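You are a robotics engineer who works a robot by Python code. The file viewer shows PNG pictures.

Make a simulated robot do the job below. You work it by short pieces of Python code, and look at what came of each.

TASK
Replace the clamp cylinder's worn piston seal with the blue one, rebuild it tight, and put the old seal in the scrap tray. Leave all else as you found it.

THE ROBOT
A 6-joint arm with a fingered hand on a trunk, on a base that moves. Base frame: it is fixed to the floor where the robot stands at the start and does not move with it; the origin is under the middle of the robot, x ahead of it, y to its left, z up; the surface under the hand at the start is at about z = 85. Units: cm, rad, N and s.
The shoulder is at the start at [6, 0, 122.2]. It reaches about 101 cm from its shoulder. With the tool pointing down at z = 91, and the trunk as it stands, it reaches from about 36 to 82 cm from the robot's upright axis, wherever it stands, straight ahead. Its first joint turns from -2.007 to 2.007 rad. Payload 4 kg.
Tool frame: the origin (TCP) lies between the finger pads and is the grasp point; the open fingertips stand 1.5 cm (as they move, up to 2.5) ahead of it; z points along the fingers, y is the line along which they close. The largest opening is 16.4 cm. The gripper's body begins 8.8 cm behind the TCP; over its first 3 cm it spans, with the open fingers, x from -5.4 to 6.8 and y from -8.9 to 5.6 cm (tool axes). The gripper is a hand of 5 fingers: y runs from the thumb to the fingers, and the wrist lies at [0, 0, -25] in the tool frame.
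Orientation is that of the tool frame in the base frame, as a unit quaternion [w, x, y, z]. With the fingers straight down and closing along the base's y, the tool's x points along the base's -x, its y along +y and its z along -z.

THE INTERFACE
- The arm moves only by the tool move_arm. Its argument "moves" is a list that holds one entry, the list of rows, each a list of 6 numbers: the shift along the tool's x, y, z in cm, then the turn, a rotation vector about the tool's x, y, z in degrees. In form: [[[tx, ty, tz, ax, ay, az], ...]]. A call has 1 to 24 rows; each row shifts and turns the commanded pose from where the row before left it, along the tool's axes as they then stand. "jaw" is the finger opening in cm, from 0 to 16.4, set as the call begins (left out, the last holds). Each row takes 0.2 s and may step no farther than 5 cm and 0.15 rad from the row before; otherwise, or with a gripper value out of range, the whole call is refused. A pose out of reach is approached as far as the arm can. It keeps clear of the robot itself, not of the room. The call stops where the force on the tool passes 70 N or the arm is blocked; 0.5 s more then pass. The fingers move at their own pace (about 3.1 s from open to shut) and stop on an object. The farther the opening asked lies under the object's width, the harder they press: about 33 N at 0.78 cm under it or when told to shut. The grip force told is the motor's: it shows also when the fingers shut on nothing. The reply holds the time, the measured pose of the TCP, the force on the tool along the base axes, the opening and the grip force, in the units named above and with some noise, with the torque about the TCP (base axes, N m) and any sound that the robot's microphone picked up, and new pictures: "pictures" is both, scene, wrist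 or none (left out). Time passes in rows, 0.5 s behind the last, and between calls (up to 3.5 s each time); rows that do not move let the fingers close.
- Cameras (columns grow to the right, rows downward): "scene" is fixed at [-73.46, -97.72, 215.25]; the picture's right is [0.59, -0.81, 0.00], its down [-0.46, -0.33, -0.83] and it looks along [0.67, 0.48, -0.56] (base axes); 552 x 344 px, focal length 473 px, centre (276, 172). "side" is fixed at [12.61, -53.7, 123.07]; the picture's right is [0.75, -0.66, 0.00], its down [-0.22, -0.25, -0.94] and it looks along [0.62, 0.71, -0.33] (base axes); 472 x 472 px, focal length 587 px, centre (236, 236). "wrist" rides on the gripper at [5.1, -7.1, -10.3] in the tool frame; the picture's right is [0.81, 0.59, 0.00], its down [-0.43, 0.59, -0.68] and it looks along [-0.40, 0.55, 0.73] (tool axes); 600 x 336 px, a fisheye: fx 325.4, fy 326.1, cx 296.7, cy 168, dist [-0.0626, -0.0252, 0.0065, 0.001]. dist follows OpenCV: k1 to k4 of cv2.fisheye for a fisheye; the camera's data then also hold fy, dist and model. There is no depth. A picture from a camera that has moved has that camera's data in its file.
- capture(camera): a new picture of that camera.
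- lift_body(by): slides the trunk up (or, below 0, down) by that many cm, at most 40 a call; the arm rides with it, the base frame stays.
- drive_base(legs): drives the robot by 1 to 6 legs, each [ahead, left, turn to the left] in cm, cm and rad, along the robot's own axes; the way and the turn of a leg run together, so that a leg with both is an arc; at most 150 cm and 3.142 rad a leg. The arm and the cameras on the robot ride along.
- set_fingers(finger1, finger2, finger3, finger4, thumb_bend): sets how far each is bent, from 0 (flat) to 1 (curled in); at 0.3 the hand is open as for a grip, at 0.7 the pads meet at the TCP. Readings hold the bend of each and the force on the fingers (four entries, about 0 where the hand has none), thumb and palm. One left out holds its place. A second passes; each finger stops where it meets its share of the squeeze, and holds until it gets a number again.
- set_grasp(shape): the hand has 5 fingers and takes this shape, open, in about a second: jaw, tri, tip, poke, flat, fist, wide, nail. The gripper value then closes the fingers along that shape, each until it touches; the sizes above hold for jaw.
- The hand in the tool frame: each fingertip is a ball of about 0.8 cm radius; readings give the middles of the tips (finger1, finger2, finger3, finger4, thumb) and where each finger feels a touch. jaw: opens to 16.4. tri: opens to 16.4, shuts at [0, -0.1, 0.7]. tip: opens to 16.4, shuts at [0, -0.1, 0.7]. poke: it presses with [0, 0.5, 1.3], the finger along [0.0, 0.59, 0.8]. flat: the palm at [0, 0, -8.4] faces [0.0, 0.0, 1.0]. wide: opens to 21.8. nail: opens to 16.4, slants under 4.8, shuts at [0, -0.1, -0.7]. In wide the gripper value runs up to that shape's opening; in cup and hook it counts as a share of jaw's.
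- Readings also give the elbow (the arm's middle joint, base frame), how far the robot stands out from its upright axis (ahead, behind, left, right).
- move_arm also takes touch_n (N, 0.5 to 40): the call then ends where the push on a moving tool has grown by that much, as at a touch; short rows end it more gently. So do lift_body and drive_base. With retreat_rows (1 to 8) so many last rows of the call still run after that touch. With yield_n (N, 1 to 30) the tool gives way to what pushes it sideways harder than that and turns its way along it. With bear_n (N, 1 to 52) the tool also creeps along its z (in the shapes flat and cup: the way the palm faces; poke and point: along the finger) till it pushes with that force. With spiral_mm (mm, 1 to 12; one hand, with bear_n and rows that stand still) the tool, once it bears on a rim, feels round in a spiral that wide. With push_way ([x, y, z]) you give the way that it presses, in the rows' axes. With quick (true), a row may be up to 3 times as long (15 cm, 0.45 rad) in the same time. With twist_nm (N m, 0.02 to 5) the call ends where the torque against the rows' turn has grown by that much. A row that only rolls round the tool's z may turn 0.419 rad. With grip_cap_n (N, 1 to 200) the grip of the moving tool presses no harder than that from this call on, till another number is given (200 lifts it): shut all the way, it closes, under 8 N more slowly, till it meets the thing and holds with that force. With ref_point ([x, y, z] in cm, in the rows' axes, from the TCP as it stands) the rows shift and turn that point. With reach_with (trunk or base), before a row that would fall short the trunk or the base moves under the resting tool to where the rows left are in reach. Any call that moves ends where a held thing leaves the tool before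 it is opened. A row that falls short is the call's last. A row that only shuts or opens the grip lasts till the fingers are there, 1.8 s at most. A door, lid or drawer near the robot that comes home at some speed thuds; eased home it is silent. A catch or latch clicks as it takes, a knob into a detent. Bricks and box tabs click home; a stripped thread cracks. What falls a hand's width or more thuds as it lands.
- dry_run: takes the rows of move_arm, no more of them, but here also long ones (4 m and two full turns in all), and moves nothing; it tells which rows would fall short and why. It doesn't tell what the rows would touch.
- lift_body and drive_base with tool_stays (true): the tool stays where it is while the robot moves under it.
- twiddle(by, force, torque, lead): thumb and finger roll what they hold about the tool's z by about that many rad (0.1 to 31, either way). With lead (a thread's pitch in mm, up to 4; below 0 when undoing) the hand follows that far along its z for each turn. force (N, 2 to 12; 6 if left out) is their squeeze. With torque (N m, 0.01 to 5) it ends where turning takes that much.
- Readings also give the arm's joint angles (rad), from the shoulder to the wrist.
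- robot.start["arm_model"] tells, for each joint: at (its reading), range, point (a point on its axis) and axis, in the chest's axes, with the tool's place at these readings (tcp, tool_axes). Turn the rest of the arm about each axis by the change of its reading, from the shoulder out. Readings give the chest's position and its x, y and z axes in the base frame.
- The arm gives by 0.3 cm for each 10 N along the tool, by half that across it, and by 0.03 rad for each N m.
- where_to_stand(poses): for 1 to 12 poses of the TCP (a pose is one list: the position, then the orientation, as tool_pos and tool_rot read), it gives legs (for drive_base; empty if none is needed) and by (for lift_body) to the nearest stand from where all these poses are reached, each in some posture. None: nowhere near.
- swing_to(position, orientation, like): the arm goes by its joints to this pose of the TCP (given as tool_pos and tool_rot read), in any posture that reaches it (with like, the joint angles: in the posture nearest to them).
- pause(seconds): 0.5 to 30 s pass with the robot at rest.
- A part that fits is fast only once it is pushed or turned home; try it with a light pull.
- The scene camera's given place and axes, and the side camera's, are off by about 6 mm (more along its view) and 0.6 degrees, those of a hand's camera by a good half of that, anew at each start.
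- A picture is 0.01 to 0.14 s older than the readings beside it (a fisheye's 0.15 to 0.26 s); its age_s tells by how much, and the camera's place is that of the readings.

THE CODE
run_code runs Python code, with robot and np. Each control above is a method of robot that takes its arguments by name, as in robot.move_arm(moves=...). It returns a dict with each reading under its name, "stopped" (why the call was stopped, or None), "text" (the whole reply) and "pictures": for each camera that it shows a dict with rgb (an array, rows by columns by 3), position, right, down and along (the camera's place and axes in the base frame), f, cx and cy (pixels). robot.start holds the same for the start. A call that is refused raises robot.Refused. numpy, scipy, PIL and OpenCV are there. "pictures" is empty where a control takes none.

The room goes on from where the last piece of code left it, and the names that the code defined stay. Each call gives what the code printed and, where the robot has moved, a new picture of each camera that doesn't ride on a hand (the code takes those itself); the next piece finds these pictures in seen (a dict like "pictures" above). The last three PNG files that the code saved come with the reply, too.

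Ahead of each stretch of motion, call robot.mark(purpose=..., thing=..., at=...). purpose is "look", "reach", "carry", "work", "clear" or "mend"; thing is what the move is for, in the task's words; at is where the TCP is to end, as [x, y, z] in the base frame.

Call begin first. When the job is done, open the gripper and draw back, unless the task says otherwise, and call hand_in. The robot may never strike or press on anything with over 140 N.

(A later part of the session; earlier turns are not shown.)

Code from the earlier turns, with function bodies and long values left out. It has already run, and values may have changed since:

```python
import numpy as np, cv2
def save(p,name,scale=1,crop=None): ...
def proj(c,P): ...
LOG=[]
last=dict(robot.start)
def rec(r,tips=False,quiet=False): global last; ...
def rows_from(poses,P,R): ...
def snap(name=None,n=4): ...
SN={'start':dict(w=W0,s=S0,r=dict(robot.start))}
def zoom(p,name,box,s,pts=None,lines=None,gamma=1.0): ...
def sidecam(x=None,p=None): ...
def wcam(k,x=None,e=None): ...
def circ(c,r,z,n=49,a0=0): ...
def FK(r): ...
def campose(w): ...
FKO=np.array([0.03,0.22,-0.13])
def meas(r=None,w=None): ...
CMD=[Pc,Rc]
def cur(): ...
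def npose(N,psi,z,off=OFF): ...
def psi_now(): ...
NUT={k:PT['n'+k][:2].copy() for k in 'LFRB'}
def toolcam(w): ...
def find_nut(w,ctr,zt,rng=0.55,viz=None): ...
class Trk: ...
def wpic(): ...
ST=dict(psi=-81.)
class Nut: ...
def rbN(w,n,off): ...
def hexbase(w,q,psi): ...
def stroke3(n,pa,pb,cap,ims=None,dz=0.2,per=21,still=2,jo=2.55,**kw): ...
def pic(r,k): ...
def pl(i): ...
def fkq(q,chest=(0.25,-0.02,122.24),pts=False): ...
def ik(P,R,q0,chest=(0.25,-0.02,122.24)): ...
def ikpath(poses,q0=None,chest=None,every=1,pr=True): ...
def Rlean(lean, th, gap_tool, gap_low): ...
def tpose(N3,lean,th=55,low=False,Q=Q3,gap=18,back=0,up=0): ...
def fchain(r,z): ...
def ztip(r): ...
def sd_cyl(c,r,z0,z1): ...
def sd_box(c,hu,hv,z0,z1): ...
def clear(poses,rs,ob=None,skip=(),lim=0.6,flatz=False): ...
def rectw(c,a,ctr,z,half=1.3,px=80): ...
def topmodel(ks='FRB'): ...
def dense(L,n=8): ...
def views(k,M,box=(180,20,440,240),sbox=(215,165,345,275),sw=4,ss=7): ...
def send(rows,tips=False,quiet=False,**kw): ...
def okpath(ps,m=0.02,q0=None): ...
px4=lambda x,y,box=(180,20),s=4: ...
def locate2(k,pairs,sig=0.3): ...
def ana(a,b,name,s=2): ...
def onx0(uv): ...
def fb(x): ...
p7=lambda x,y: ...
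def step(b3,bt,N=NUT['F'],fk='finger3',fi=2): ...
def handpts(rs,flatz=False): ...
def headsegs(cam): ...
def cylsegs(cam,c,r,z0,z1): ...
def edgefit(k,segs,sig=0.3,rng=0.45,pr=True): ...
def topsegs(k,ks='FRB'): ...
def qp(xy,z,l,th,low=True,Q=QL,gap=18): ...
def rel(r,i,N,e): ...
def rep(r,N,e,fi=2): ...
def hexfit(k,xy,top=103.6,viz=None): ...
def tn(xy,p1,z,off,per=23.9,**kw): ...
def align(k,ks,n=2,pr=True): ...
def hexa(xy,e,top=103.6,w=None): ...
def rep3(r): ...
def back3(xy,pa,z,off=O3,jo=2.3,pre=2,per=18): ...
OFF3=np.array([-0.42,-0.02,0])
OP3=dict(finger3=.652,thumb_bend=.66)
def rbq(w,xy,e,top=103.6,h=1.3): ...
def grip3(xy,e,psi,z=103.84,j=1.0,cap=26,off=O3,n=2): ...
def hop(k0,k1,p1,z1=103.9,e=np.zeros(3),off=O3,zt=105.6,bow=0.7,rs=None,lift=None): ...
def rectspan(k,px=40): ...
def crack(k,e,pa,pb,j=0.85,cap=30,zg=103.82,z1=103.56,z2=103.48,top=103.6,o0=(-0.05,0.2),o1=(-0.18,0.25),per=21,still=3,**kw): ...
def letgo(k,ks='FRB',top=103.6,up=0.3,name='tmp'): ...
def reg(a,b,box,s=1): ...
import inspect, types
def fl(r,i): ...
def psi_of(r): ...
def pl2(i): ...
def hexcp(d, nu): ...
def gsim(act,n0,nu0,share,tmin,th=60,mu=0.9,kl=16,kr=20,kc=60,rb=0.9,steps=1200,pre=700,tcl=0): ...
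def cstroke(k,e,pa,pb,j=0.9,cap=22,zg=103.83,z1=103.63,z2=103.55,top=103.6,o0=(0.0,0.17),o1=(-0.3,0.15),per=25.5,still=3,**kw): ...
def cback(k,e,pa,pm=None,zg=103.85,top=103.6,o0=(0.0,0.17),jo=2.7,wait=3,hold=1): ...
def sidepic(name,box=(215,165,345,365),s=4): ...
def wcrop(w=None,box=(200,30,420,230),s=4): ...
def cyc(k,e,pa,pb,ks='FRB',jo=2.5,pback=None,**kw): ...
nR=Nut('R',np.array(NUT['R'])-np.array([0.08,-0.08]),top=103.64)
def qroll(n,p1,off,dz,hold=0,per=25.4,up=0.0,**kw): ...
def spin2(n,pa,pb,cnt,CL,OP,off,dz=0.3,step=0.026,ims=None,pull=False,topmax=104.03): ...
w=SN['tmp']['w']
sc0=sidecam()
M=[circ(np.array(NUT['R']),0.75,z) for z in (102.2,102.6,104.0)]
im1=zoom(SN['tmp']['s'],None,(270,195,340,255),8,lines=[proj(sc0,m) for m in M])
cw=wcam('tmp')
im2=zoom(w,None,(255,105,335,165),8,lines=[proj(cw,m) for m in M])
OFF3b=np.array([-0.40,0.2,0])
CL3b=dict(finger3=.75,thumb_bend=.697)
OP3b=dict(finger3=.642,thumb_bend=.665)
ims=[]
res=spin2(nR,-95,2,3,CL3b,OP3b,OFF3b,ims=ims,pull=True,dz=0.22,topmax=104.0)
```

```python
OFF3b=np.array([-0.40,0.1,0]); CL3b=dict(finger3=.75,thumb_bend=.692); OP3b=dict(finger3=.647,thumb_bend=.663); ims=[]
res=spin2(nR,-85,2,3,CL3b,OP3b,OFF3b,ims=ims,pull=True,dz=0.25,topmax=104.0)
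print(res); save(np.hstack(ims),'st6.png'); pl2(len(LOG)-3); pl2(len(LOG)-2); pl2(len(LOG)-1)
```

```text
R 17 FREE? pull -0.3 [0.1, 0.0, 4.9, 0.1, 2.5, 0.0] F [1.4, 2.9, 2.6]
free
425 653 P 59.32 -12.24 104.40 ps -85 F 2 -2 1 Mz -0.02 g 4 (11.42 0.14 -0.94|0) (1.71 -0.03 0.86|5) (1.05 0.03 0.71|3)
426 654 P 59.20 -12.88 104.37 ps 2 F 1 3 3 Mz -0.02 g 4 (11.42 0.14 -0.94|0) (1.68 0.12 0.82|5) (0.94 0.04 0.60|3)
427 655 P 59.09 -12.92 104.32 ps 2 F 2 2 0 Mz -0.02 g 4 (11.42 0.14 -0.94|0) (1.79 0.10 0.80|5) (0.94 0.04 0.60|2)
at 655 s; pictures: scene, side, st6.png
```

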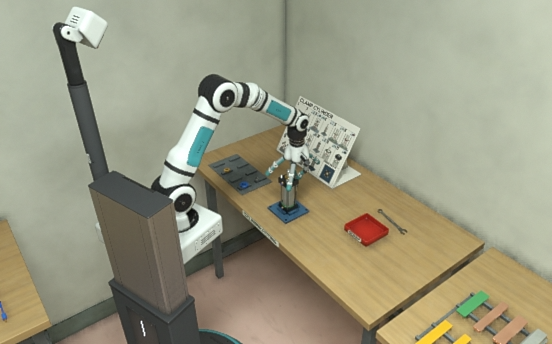

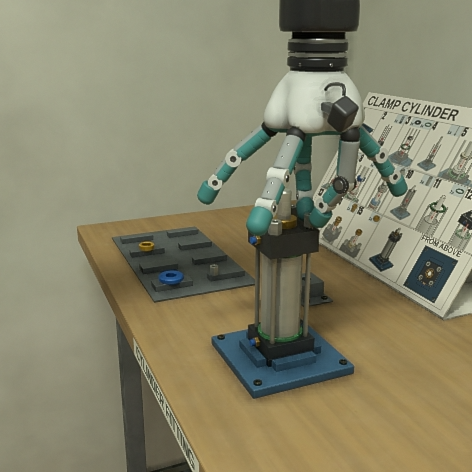

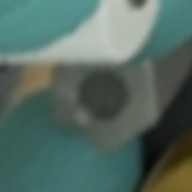

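```python
r=rec(robot.set_fingers(thumb_bend=.698),quiet=True); pl2(len(LOG)-1)
rp=send([[0,0,-0.3,0,0,0],[0]*6,[0]*6],quiet=True,grip_cap_n=28); print(rp['mean force'],rp['stopped']); pl2(len(LOG)-1)
def nutview(k,zs=(102.2,102.6,104.0),name='st6.png'):
    snap('tmp',4); w=SN['tmp']['w']; sc0=sidecam(); M=[circ(np.array(NUT[k]),0.75,z) for z in zs]
    u=proj(sc0,np.r_[NUT[k],103.2])[0].astype(int)
    im1=zoom(SN['tmp']['s'],None,(u[0]-35,u[1]-30,u[0]+35,u[1]+30),8,lines=[proj(sc0,m) for m in M])
    cw=wcam('tmp'); im2=zoom(w,None,(255,105,335,165),8,lines=[proj(cw,m) for m in M[-1:]])
    save(np.hstack([im1,im2]),name)
nutview('R')
```

```text
428 656 P 59.09 -12.94 104.33 ps 2 F 3 1 -1 Mz -0.02 g 3 (11.42 0.14 -0.94|0) (1.67 0.01 0.84|4) (1.07 -0.04 0.65|2)
[1.49, 1.51, -1.9] None
429 656 P 59.18 -13.03 104.66 ps 2 F 1 1 -2 Mz -0.01 g 3 (11.42 0.14 -0.94|0) (1.72 -0.06 0.79|4) (0.93 0.00 0.67|2)
at 656 s; pictures: scene, side, st6.png
```

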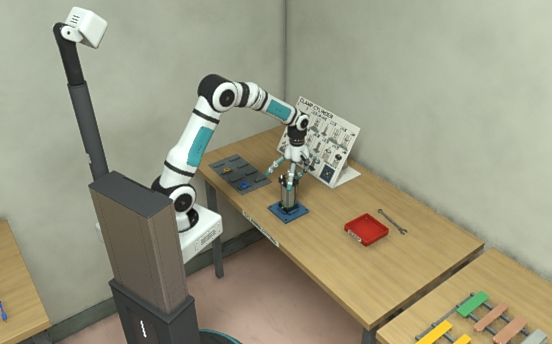

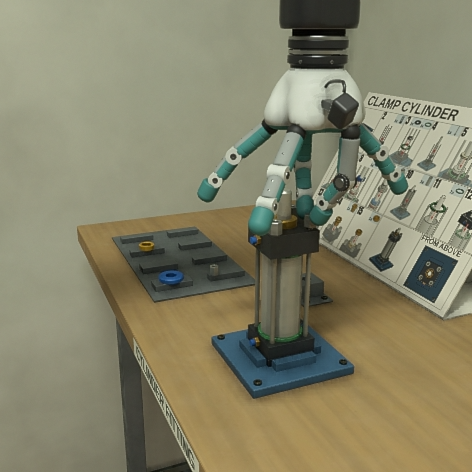

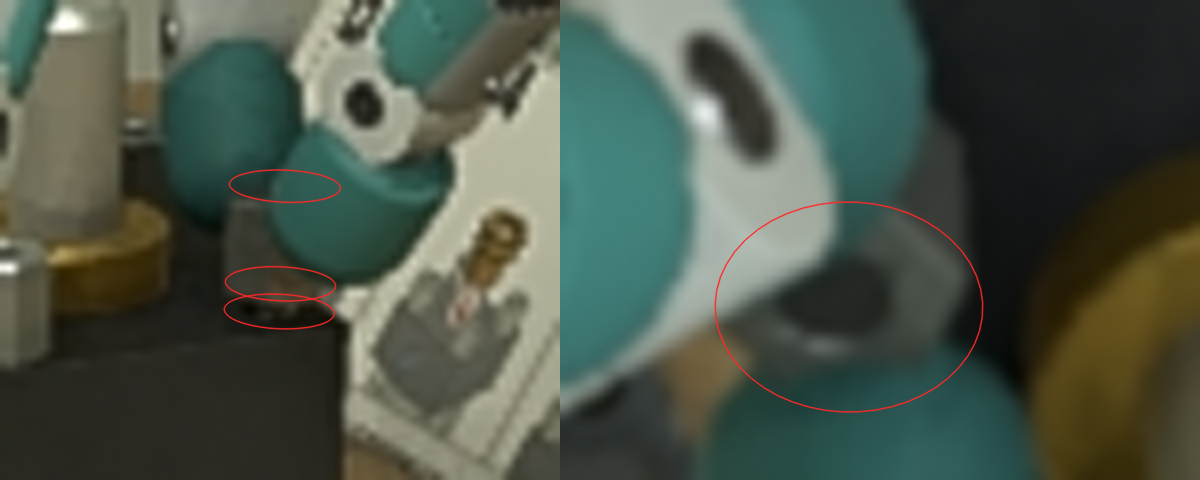

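```python
def _look(s,off,gain=0.7,viz=None,w=None):
    w=w or wpic(); P,R=cur(); s.zb+=0.4*((meas(w=w)[0][2]-P[2])-s.zb)
    zt=P[2]+s.zb-s.top; c=s.at(ST['psi']); e=R.T@(np.r_[c,0]-np.r_[P[:2],0])
    q,a,sc,ho=find_nut(w,e,zt,viz=viz)
    if sc<4.6 or ho<2.4: return None
    err=(P+R@q)[:2]-c; s.xy=s.xy+0.6*gain*err; s.d[int(round(ST['psi']))]+=0.4*gain*err; return q[:2]
Nut.look=_look
rec(robot.set_fingers(finger3=.64,thumb_bend=.663),quiet=True)
nR.d={}; nR.top=103.98
P,R=cur(); w=wpic(); Pm,Rm=meas(w=w); print('real-CMD',(Pm-P).round(2))
nR.xy=np.array(NUT['R'])-(Pm-P)[:2]; nR.zb=(Pm-P)[2]
print(nR.look(OFF3b,1.0),nR.xy-NUT['R'])
OFF3b=np.array([-0.40,0.05,0]); CL3b=dict(finger3=.75,thumb_bend=.69); OP3b=dict(finger3=.648,thumb_bend=.66); ims=[]
res=spin2(nR,-92,2,3,CL3b,OP3b,OFF3b,ims=ims,pull=True,dz=0.22,topmax=104.0)
print(res); pl2(len(LOG)-3); pl2(len(LOG)-2); pl2(len(LOG)-1); nutview('R')
```

```text
real-CMD [-0.05 -0.04 -0.09]
[-0.27 -0.09] [-0.09 -0.25]
R 18 t 662.0 F0 [-0.6, -2.2, -0.1] F [2.2, 1.4, -0.3] Mz -0.04 ff 2.4 0.0 lag 11 hex 4 q [ 0.15 -0.02] [-0.5   0.14] top 104.00  stopped in row 4: the held thing left the tool; the commanded pose is now the measured one 
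stop
432 660 P 59.47 -12.85 104.41 ps -92 F -1 -2 -0 Mz -0.02 g 6 (11.42 0.14 -0.94|0) (1.20 -0.10 0.65|6) (1.02 -0.08 0.61|6)
433 662 P 59.19 -12.92 104.29 ps 2 F 2 1 -0 Mz -0.04 g 1 (11.42 0.14 -0.94|0) (0.52 0.10 0.35|2) (0.97 0.08 0.73|0)
434 663 P 59.08 -12.90 104.23 ps 2 F -1 -1 1 Mz 0.03 g 0 (11.42 0.14 -0.94|0) (2.30 -0.10 0.59|0) (1.55 -0.06 0.69|0)
at 663 s; pictures: scene, side, st6.png
```

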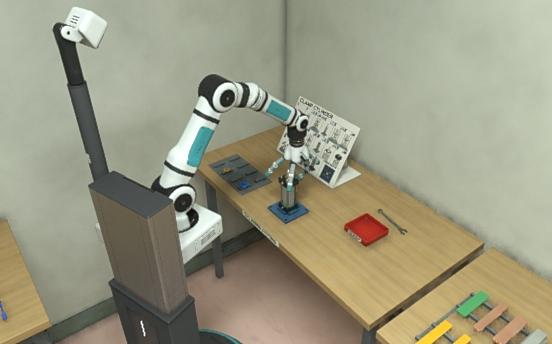

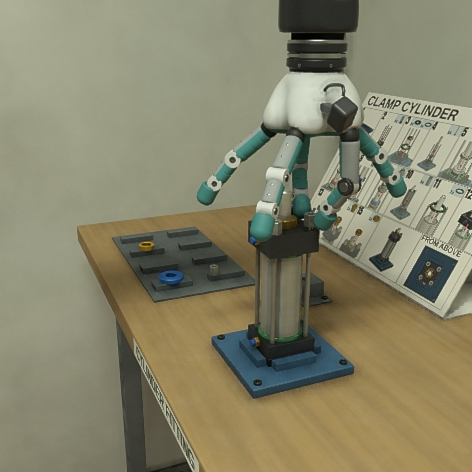

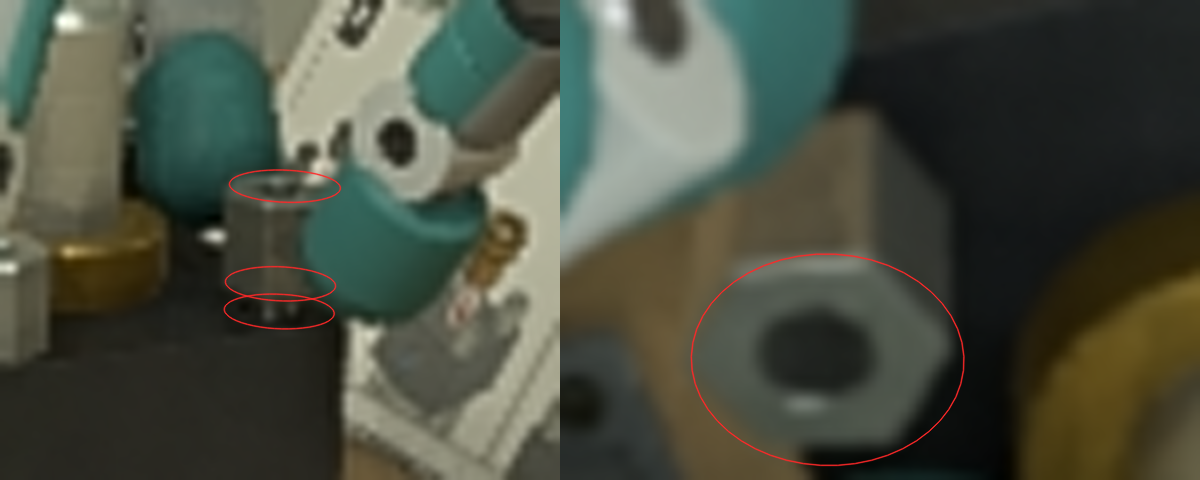

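```python
P,R=cur(); print('CMD',P.round(2),psi_now())
e=align('tmp','FB',4); w=SN['tmp']['w']
print('meas',(meas(w=w)[0]-P).round(2),'campose',(campose(w)[0]-P).round(2),'FK',(FK(last)[0]+FKO-P).round(2))
print('expected q',(R.T@(np.r_[NUT['R'],104.0]-P-e)).round(2))
for zt in (0.1,0.25,0.4):
    print(zt,find_nut(w,np.array([-0.45,0.25,zt]),zt))
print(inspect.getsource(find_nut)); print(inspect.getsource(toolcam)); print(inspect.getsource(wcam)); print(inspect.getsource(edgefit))
```

```text
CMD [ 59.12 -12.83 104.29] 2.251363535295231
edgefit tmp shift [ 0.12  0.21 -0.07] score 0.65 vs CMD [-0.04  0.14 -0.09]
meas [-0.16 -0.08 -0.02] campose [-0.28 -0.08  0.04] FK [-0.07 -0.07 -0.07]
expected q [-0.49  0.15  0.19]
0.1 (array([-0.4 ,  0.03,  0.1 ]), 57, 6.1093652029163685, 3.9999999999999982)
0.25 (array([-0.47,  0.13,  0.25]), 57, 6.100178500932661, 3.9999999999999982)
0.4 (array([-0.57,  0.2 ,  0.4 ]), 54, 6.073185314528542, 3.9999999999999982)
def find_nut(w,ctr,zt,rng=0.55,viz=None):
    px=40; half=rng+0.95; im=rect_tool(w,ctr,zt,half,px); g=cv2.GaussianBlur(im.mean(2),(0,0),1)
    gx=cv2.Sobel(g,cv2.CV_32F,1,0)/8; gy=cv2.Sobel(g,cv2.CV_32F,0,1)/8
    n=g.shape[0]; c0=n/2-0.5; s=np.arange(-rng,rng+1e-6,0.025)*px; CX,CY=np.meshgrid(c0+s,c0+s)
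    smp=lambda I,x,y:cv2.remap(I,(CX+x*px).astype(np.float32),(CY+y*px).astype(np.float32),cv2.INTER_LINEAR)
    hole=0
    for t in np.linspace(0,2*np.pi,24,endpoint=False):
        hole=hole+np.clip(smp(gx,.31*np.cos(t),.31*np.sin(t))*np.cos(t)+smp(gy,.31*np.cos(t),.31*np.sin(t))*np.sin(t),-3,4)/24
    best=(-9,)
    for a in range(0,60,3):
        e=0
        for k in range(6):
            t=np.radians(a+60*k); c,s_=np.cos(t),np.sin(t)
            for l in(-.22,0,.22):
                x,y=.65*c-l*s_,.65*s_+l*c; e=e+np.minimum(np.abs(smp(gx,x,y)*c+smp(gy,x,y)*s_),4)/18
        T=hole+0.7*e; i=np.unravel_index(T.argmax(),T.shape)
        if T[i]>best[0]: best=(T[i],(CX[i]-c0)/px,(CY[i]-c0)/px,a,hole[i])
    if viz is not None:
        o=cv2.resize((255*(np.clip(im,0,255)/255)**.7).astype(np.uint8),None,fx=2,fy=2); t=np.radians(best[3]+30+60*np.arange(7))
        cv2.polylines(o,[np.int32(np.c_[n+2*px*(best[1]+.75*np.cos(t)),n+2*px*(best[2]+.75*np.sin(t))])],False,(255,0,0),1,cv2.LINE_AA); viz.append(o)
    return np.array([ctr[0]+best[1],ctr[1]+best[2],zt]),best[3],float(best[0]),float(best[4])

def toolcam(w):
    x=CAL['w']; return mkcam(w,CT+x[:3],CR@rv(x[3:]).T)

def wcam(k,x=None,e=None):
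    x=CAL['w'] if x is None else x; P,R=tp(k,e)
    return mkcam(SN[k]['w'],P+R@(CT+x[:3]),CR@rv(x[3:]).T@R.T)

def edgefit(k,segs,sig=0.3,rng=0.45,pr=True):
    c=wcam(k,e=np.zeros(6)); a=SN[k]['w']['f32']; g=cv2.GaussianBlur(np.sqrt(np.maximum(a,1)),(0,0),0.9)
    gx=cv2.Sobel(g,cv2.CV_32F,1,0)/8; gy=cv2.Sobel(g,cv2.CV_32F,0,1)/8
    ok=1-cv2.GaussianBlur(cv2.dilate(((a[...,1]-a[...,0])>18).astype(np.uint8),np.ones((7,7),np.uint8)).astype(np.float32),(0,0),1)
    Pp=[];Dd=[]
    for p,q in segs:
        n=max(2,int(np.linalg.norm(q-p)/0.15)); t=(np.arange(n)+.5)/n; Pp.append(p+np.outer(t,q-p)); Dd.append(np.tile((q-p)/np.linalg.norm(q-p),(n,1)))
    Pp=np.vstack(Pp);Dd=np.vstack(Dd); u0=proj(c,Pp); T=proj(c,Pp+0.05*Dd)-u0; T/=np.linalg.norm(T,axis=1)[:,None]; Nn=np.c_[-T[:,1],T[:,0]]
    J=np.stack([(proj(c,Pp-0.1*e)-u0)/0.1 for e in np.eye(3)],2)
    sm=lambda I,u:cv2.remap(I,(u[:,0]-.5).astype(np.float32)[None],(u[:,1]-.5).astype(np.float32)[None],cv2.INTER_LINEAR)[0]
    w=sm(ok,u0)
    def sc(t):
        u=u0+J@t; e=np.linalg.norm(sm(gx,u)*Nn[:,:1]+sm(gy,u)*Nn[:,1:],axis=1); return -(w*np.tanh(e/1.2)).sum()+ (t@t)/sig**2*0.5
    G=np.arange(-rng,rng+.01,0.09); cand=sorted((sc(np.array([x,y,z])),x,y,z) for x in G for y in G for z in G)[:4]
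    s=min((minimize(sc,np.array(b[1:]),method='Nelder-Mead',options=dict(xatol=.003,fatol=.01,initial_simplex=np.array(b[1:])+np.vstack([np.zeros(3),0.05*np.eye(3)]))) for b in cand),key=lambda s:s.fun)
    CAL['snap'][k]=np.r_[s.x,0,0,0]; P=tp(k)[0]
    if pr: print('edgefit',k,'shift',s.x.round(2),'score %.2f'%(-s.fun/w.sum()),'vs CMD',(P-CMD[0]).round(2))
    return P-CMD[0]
at 663 s; pictures: none, as the robot has not moved
```

```python
nR.d={}; nR.xy=np.array(NUT['R'])-e[:2]; nR.zb=-0.07; nR.top=104.0; ST['psi']=float(psi_now())
r=rec(robot.set_fingers(**CL3b),quiet=True); pl2(len(LOG)-1)
rp=send([[0,0,-0.3,0,0,0],[0]*6,[0]*6],quiet=True); print(rp['mean force'],rp['stopped']); pl2(len(LOG)-1)
nutview('R')
```

```text
435 664 P 59.16 -12.87 104.35 ps 2 F 2 2 2 Mz -0.01 g 6 (11.42 0.14 -0.94|0) (1.57 -0.02 0.78|6) (1.00 0.02 0.68|4)
[2.35, 1.16, -1.33] None
436 665 P 59.07 -12.99 104.42 ps 2 F 2 1 -1 Mz -0.01 g 4 (11.42 0.14 -0.94|0) (1.57 -0.02 0.78|6) (1.00 0.02 0.68|4)
at 665 s; pictures: scene, side, st6.png
```

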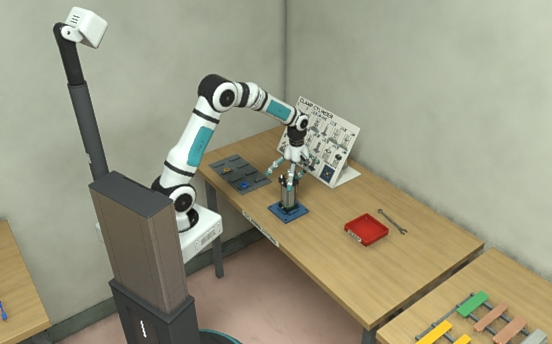

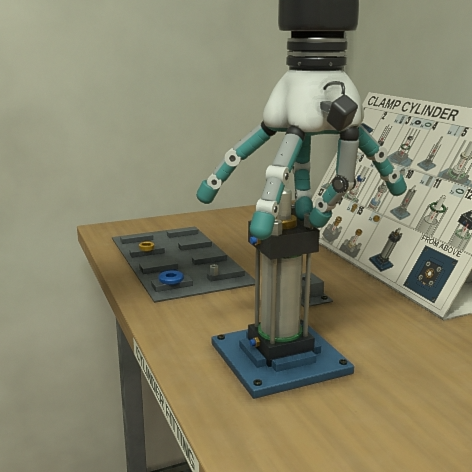

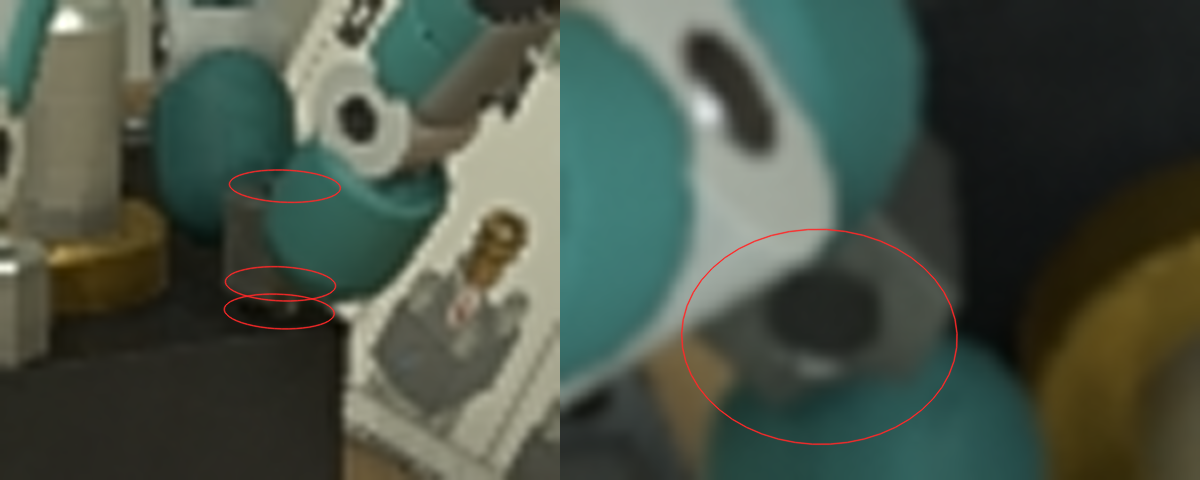

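```python
P,R=cur(); d=R.T@np.array([0.1,0.06,0.3])
rp=send([[*d,0,0,0],[0]*6,[0]*6],quiet=True); print(rp['mean force'],rp['stopped']); pl2(len(LOG)-1)
nutview('R')
```

```text
[1.0, 1.77, 1.17] None
437 666 P 59.25 -12.73 105.02 ps 2 F 1 2 3 Mz 0.01 g 2 (11.42 0.14 -0.94|0) (1.06 -0.03 0.60|3) (1.27 -0.07 0.80|0)
at 666 s; pictures: scene, side, st6.png
```

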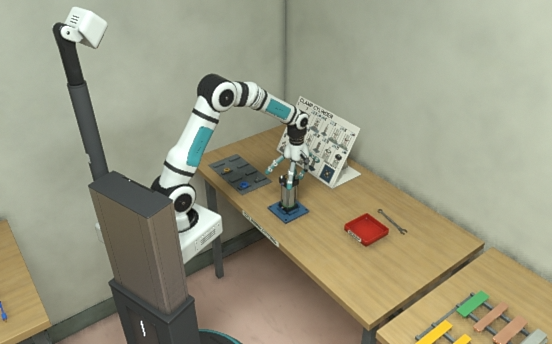

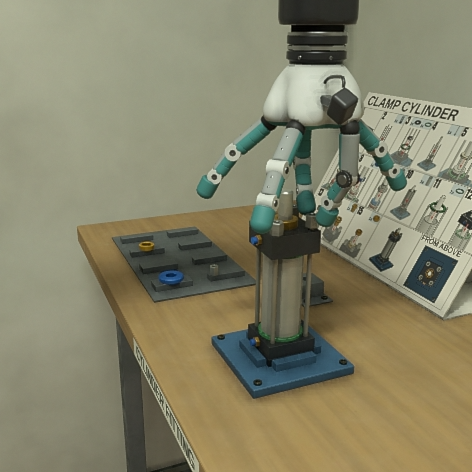

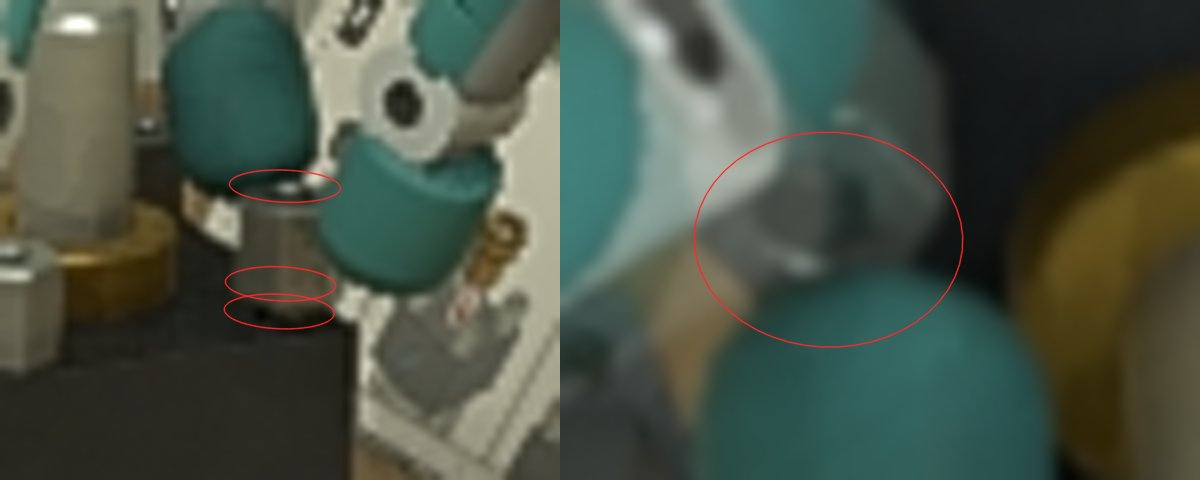

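```python
rec(robot.set_fingers(**OP3b),quiet=True); ims=[]; nR.top=103.95
OFF3b=np.array([-0.36,0.0,0])
P,R=cur(); send(rows_from([npose(nR.xy,ST['psi']-10,104.3,OFF3b)],P,R),quiet=True,quick=True); ST['psi']-=10
res=spin2(nR,-90,2,2,CL3b,OP3b,OFF3b,ims=ims,dz=0.1,topmax=104.0)
if not res: res=spin2(nR,-90,2,1,CL3b,OP3b,OFF3b,ims=ims,pull=True,dz=0.05,topmax=104.0)
print(res); pl2(len(LOG)-3); pl2(len(LOG)-2); pl2(len(LOG)-1); nutview('R')
```

```text
R 19 t 672.2 F0 [-2.2, -1.5, -0.1] F [1.3, -1.7, 0.5] Mz 0.03 ff 5.4 6.9 lag -6 hex 1 q [-0.08 -0.12] [-0.54 -0.1 ] top 103.98   
R 20 t 677.5 F0 [-2.4, -1.8, 0.5] F [0.9, -0.8, 0.2] Mz 0.02 ff 0.0 0.0 lag -261 hex 4 q [-0.16  0.03] [-0.45 -0.14] top 104.00  stopped in row 4: the held thing left the tool; the commanded pose is now the measured one 
stop
445 676 P 59.41 -12.34 104.25 ps -90 F -2 -2 0 Mz -0.01 g 7 (11.42 0.14 -0.94|0) (1.54 -0.13 0.76|6) (0.86 -0.02 0.54|7)
446 678 P 59.10 -12.49 104.12 ps -1 F 1 -1 0 Mz 0.02 g 0 (11.42 0.14 -0.94|0) (-0.06 0.39 0.08|0) (1.23 -0.01 0.73|0)
447 679 P 59.07 -12.56 104.06 ps -1 F 0 0 -1 Mz 0.00 g 0 (11.42 0.14 -0.94|0) (2.76 0.24 0.95|0) (1.62 0.01 0.57|0)
at 679 s; pictures: scene, side, st6.png
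```

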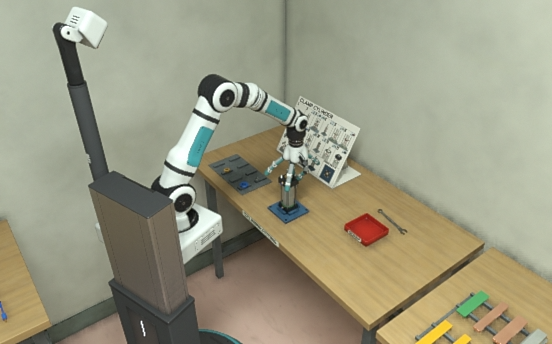

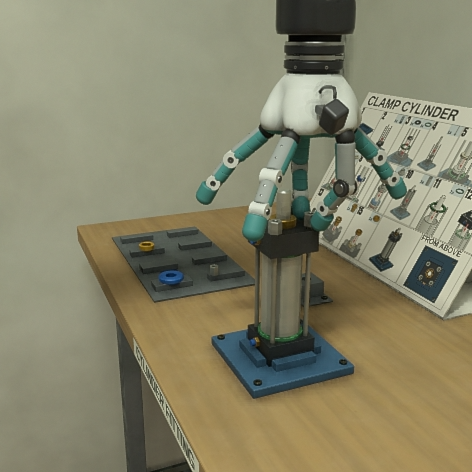

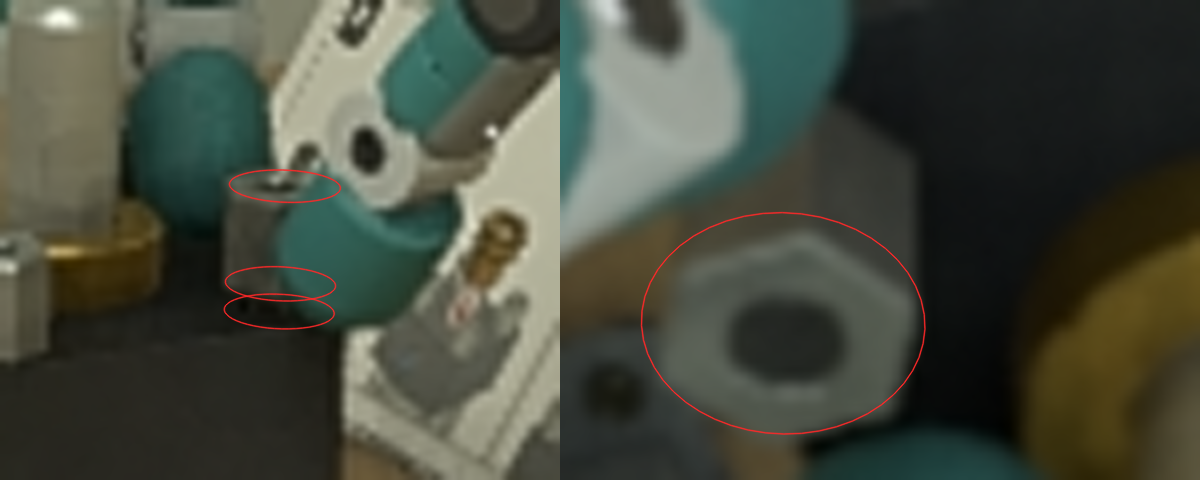

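```python
def _look(s,off,gain=0.7,viz=None,w=None):
    w=w or wpic(); P,R=cur(); s.zb+=0.4*((meas(w=w)[0][2]-P[2])-s.zb)
    zt=P[2]+s.zb-s.top; c=s.at(ST['psi']); e=R.T@(np.r_[c,0]-np.r_[P[:2],0])
    q,a,sc,ho=find_nut(w,e,zt,viz=viz)
    if sc<4.6 or ho<2.4: return None
    s.d[int(round(ST['psi']))]+=gain*((P+R@q)[:2]-c); return q[:2]
Nut.look=_look
e=align('tmp','FB',3); P,R=cur(); q=R.T@(np.r_[NUT['R'],104.0]-P-e); q2=find_nut(SN['tmp']['w'],q,q[2]); print(q.round(2),q2)
qq=(q+q2[0])/2
send([[qq[0]+0.43,qq[1]-0.03,qq[2]-0.0,0,0,0]],quiet=True)
r=rec(robot.set_fingers(finger3=.735,thumb_bend=.69),quiet=True); pl2(len(LOG)-1)
rp=send([[0,0,-0.35,0,0,0],[0]*6,[0]*6],quiet=True); print(rp['mean force'],rp['stopped']); pl2(len(LOG)-1)
nutview('R')
```

```text
edgefit tmp shift [ 0.07  0.07 -0.07] score 0.66 vs CMD [ 0.09  0.08 -0.06]
[-0.44 -0.13  0.03] (array([-0.41, -0.16,  0.03]), 51, 6.742550758737657, 3.9999999999999982)
449 681 P 59.27 -12.69 104.04 ps -1 F 2 1 2 Mz -0.02 g 5 (11.42 0.14 -0.94|0) (1.48 -0.17 1.00|6) (0.95 -0.04 0.71|5)
[0.12, 1.95, -1.36] stopped in row 3: the held thing left the tool; the commanded pose is now the measured one
450 682 P 59.28 -12.84 104.36 ps -1 F 2 1 -1 Mz 0.03 g 4 (11.42 0.14 -0.94|0) (1.26 -0.17 0.89|5) (1.12 0.00 0.62|3)
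at 682 s; pictures: scene, side, st6.png
```

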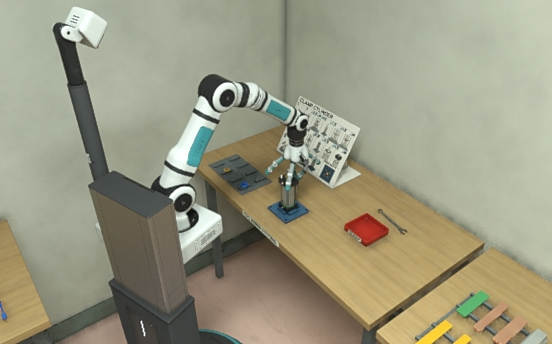

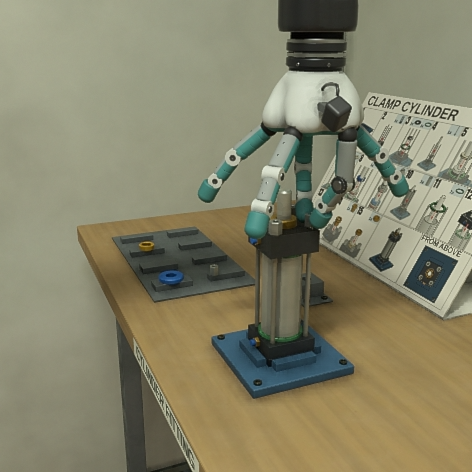

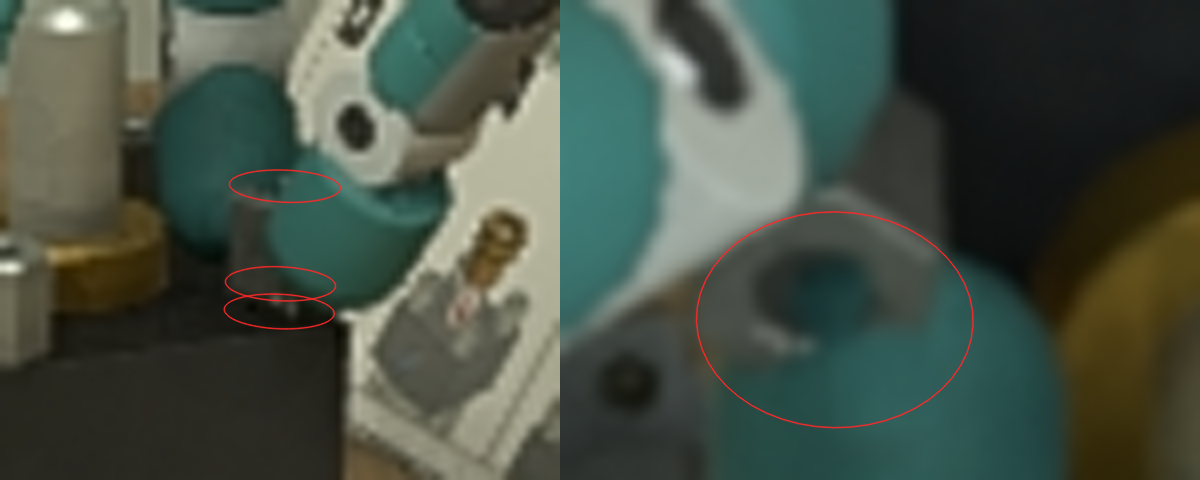

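```python
def spin2(n,pa,pb,cnt,CL,OP,off,dz=0.3,step=0.026,ims=None,pull=False,topmax=104.0,zmax=104.1,tol=0.17,up=0.3):
    f=[j for j in(1,2) if 'finger%d'%(j+1) in CL][0]
    for i in range(cnt):
        d=lambda:min(dz,zmax-n.top)
        if abs(ST['psi']-pa)>1: qroll(n,pa,off,d())
        w=wpic(); q0=n.look(off,0.6,None,w); a0=None if q0 is None else round(float(hexbase(w,np.r_[q0,CMD[0][2]+n.zb-n.top],ST['psi'])[0]))
        if q0 is not None and np.linalg.norm(q0-off[:2])>tol:
            n.look(off,0.75); qroll(n,pa,off,d()); print('   corrected',q0.round(2),n.look(off,0.3))
        r0=rec(robot.set_fingers(**CL),quiet=True)
        n.top=min(topmax,max(103.6,n.top+step*np.sign(pb-pa))); r=qroll(n,pb,off,d()); n.cnt=getattr(n,'cnt',0)+1
        if ims is not None: ims.append(rbN(wpic(),n,off))
        t=r['fingertips'][f]; lag=np.degrees(np.arctan2(t[1],t[0]))-(54 if f==1 else 126); msg=''
        if pull and not r['stopped']:
            rp=send([[0,0,-up,0,0,0],[0]*6,[0]*6],quiet=True); msg='pull %.1f'%rp['mean force'][2]
            if rp['mean force'][2]>-0.8 and not rp['stopped']: print(n.k,n.cnt,'FREE?',msg,rp['finger forces'],'F',r['force'],rp['mean force']); return 'free'
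            if rp['stopped']: msg+=' (left)'
        rec(robot.set_fingers(**OP),quiet=True); q1=n.look(off,0.6)
        print(n.k,n.cnt,'t',r['time_s'],'F0',r0['force'],'F',r['force'],'Mz',r['moment'][2],'ff',r['finger forces'][f],r['finger forces'][4],'lag %.0f'%lag,'hex',a0,'q',None if q0 is None else q0.round(2),None if q1 is None else q1.round(2),'top %.2f'%n.top,msg,r['stopped'] or '',{k:v for x in (r,r0) for k,v in x.items() if 'sound' in k or 'hear' in k} or '')
        if r['stopped'] or abs(r['force'][2])>9 or np.hypot(*r['force'][:2])>5.5: return 'stop'
OFF3b=np.array([-0.44,0.04,0]); CL3b=dict(finger3=.728,thumb_bend=.69); OP3b=dict(finger3=.648,thumb_bend=.66)
rec(robot.set_fingers(**OP3b),quiet=True)
e=align('tmp','FB',3); ST['psi']=float(psi_now()); nR.xy=np.array(NUT['R'])-e[:2]; nR.zb=e[2]; nR.top=104.0
nR.d={-2:np.zeros(2),-90:np.array([-0.19,0.35])}; ims=[]
res=spin2(nR,-90,-2,1,CL3b,OP3b,OFF3b,ims=ims)
if not res: res=spin2(nR,-90,-2,2,CL3b,OP3b,OFF3b,ims=ims,pull=True)
print(res); pl2(len(LOG)-3); pl2(len(LOG)-2); pl2(len(LOG)-1); nutview('R')
```

```text
edgefit tmp shift [ 0.08  0.15 -0.16] score 0.65 vs CMD [ 0.03  0.1  -0.14]
R 21 t 686.5 F0 [2.1, -0.9, 1.9] F [2.2, -0.4, -0.5] Mz 0.02 ff 1.9 1.4 lag 2 hex 7 q [-0.51 -0.01] [-0.42 -0.01] top 104.00   
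R 22 t 691.3 F0 [2.5, -1.4, 0.9] F [1.4, 1.2, 0.4] Mz -0.01 ff 4.1 2.5 lag 8 hex 7 q [-0.44  0.04] [-0.37 -0.01] top 104.00 pull -1.8  
R 23 t 697.2 F0 [2.1, -1.4, 2.0] F [1.0, 0.9, 0.0] Mz 0.01 ff 3.0 0.9 lag 9 hex 9 q [-0.51  0.11] [-0.32 -0.08] top 104.00  stopped in row 4: the held thing left the tool; the commanded pose is now the measured one 
stop
462 696 P 59.34 -12.05 104.16 ps -90 F 2 -1 2 Mz -0.04 g 6 (11.42 0.14 -0.94|0) (1.70 0.00 1.13|7) (1.03 0.05 0.65|4)
463 697 P 59.27 -12.64 104.06 ps -2 F 1 1 0 Mz 0.01 g 2 (11.42 0.14 -0.94|0) (1.16 0.18 0.96|3) (1.15 -0.04 0.75|1)
464 699 P 59.16 -12.68 104.09 ps -2 F -1 -0 0 Mz -0.02 g 0 (11.42 0.14 -0.94|0) (2.19 -0.01 0.81|0) (1.69 0.02 0.72|0)
at 699 s; pictures: scene, side, st6.png
```

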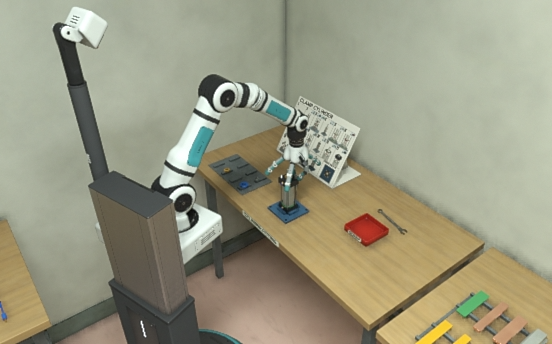

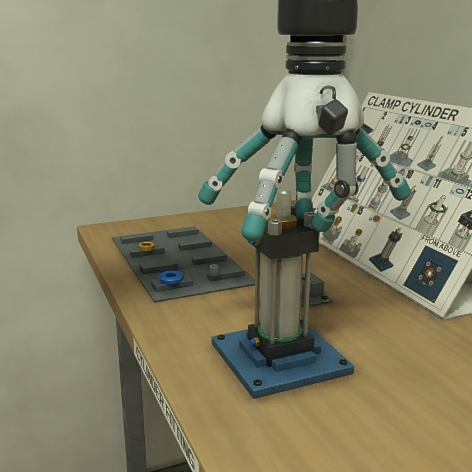

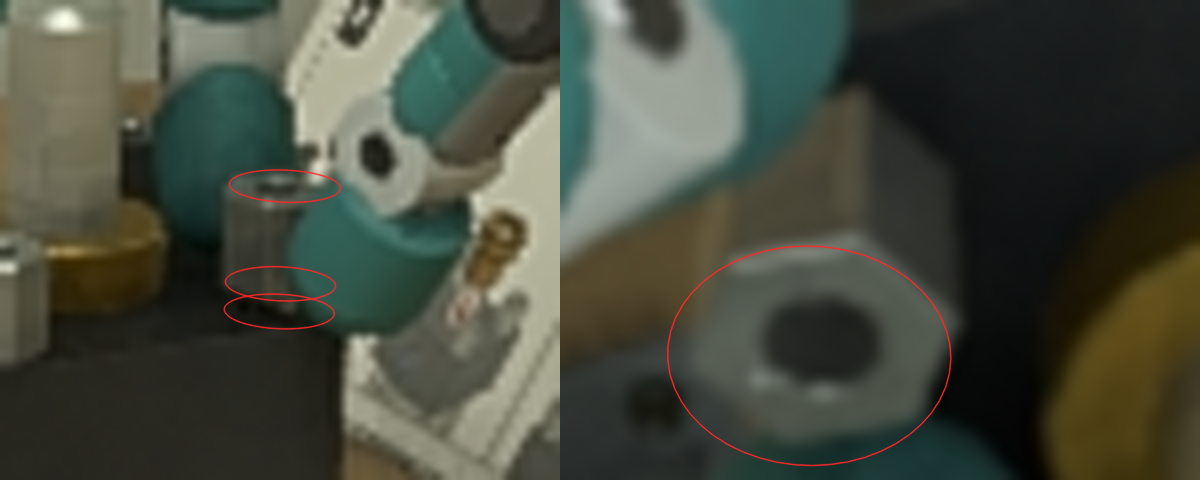

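```python
CL3b=dict(finger3=.74,thumb_bend=.691)
e=align('tmp','FB',3); ST['psi']=float(psi_now()); nR.xy=np.array(NUT['R'])-e[:2]; nR.zb=e[2]
nR.d={6:np.zeros(2),-97:np.array([-0.19,0.28])}; ims=[]
res=spin2(nR,-97,6,1,CL3b,OP3b,OFF3b,ims=ims,zmax=104.2)
if not res: res=spin2(nR,-97,6,2,CL3b,OP3b,OFF3b,ims=ims,pull=True,zmax=104.2,up=0.25)
print(res); pl2(len(LOG)-3); pl2(len(LOG)-2); pl2(len(LOG)-1); nutview('R')
```

```text
edgefit tmp shift [ 0.09  0.07 -0.07] score 0.64 vs CMD [ 0.05  0.05 -0.07]
R 24 t 702.9 F0 [1.7, -1.9, 0.8] F [0.3, 1.0, 0.3] Mz -0.01 ff 2.9 0.4 lag -2 hex 2 q [-0.47  0.04] [-0.42 -0.03] top 104.00   
R 25 FREE? pull -0.7 [0.1, 0.0, 3.5, 0.0, 1.4, 0.0] F [3.0, 1.0, 2.0] [2.55, 1.19, -0.71]
free
470 706 P 59.35 -12.16 104.42 ps -97 F 2 -2 3 Mz -0.01 g 4 (11.42 0.14 -0.94|0) (1.75 -0.00 1.02|6) (1.07 0.06 0.72|3)
471 708 P 59.05 -12.70 104.26 ps 6 F 3 1 2 Mz 0.02 g 3 (11.42 0.14 -0.94|0) (1.50 0.19 0.85|5) (1.10 -0.04 0.69|1)
472 709 P 59.07 -12.76 104.54 ps 6 F 2 1 -0 Mz -0.01 g 3 (11.42 0.14 -0.94|0) (1.67 0.06 0.95|4) (0.90 -0.04 0.70|1)
at 709 s; pictures: scene, side, st6.png
```

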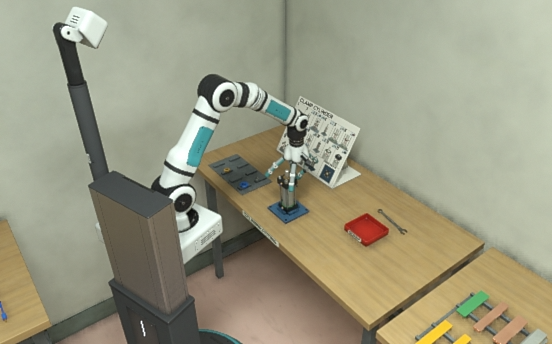

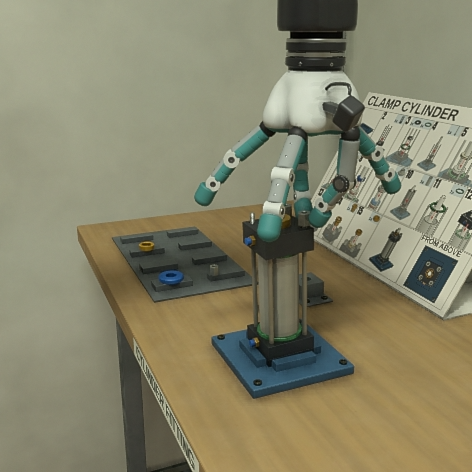

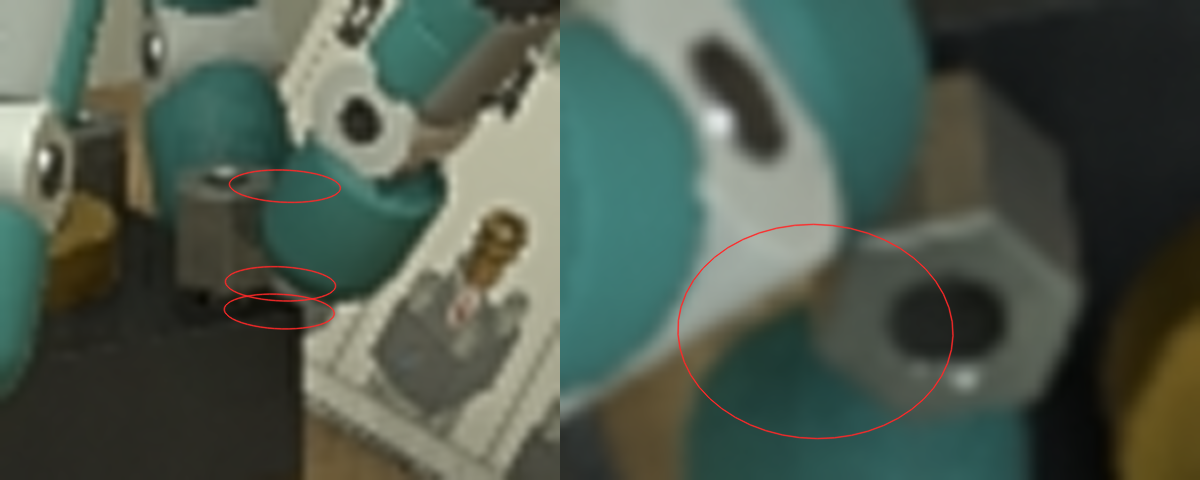

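```python
robot.mark(purpose='mend',thing='nut',at=[59.6,-12.5,104.2])
rec(robot.set_fingers(finger3=.64,thumb_bend=.655),quiet=True); pl2(len(LOG)-1)
O3=np.array([-0.03,0.12,0]); nR.d={}; nR.xy=np.array(NUT['R'])-np.array([0.06,-0.05]); nR.zb=0.0
r=qroll(nR,-96,O3,0.2,hold=5,per=22,jaw=2.5,grip_cap_n=14); rep3(r)
if r['grip_width']>2.7: r=send([[0]*6]*2,quiet=True); rep3(r)
eR=align('tmp','FB',3); print(eR.round(2),hexa(NUT['R'],eR,104.0)); nutview('R')
```

```text
473 710 P 59.07 -12.67 104.48 ps 6 F 0 2 -1 Mz 0.05 g 1 (11.42 0.14 -0.94|0) (1.13 0.06 0.77|2) (1.92 0.01 0.77|0)
t 712.7 w 2.69 F [0.1, -1.0, 0.1] Mz 0.0 ff [0.1, 0.0, 0.0] lag [0, -4] rho [2.05 2.08 2.02] z [0.76 0.52 0.6 ]  
edgefit tmp shift [ 0.07 -0.3  -0.1 ] score 0.53 vs CMD [ 0.08 -0.31 -0.2 ]
[ 0.08 -0.31 -0.2 ] (21, 9, 0.5, array([ 0.28, -0.03]))
at 713 s; pictures: scene, side, st6.png
```

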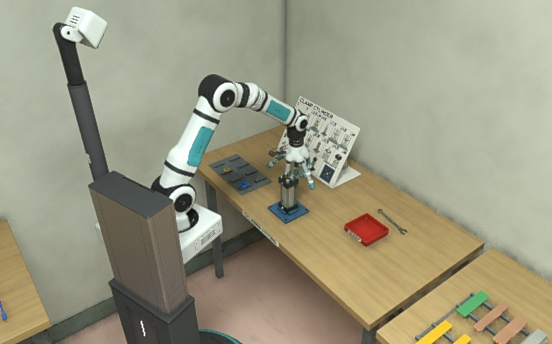

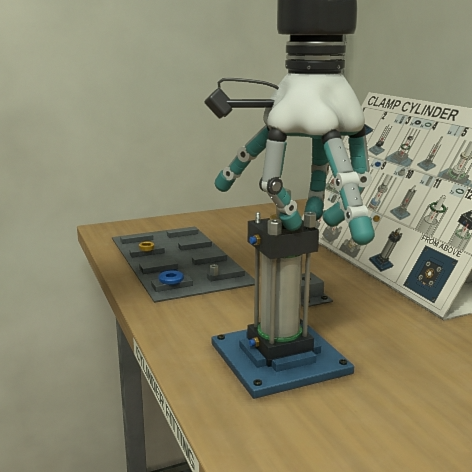

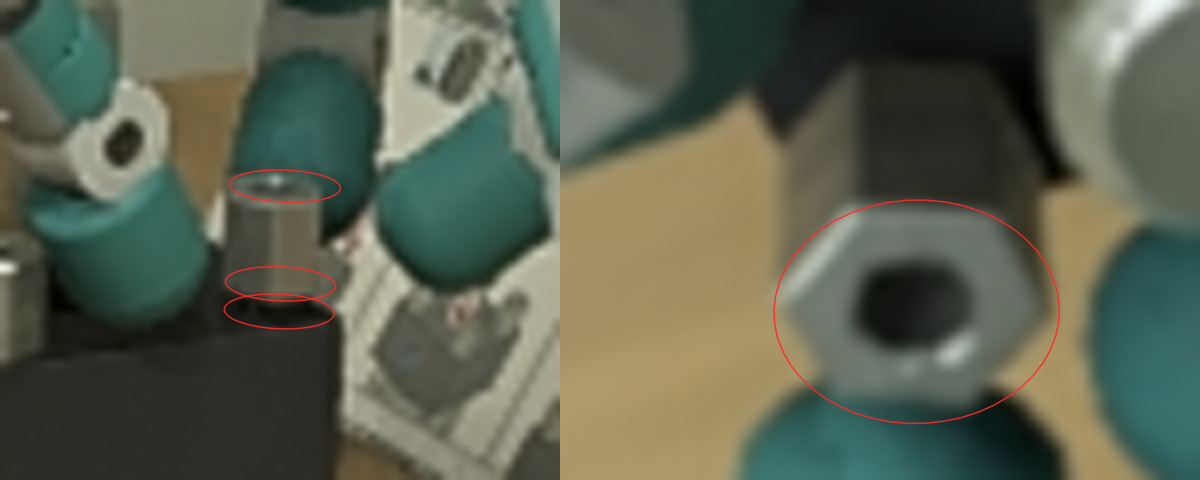

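```python
robot.mark(purpose='work',thing='nut',at=[59.6,-12.5,104.5])
xy=np.array(NUT['R'])-eR[:2]; P0,R0=cur(); z=104.05-eR[2]*0.6
ps=[npose(xy,-96,z,O3)]*4+[npose(xy,-96+15*(i+1),z,O3) for i in range(3)]+[npose(xy,-51,z+0.2,O3),npose(xy,-51,z+0.4,O3)]+[npose(xy,-51,z+0.4,O3)]*2
r=send(rows_from(ps[:1],P0,R0),quiet=True); P0,R0=cur()
r=send(rows_from(ps[1:],P0,R0),jaw=1.1,grip_cap_n=14,quiet=True,quick=True); ST['psi']=-51. if not r['stopped'] else float(psi_now()); rep3(r); print(r.get('mean force')); nutview('R')
```

```text
t 716.1 w 1.35 F [0.0, 0.2, 0.0] Mz 0.0 ff [1.7, 4.4, 5.0] lag [-6, -5] rho [1.13 1.4  1.16] z [0.45 0.61 0.47]  
[0.63, 0.26, -0.06]
at 716 s; pictures: scene, side, st6.png
```

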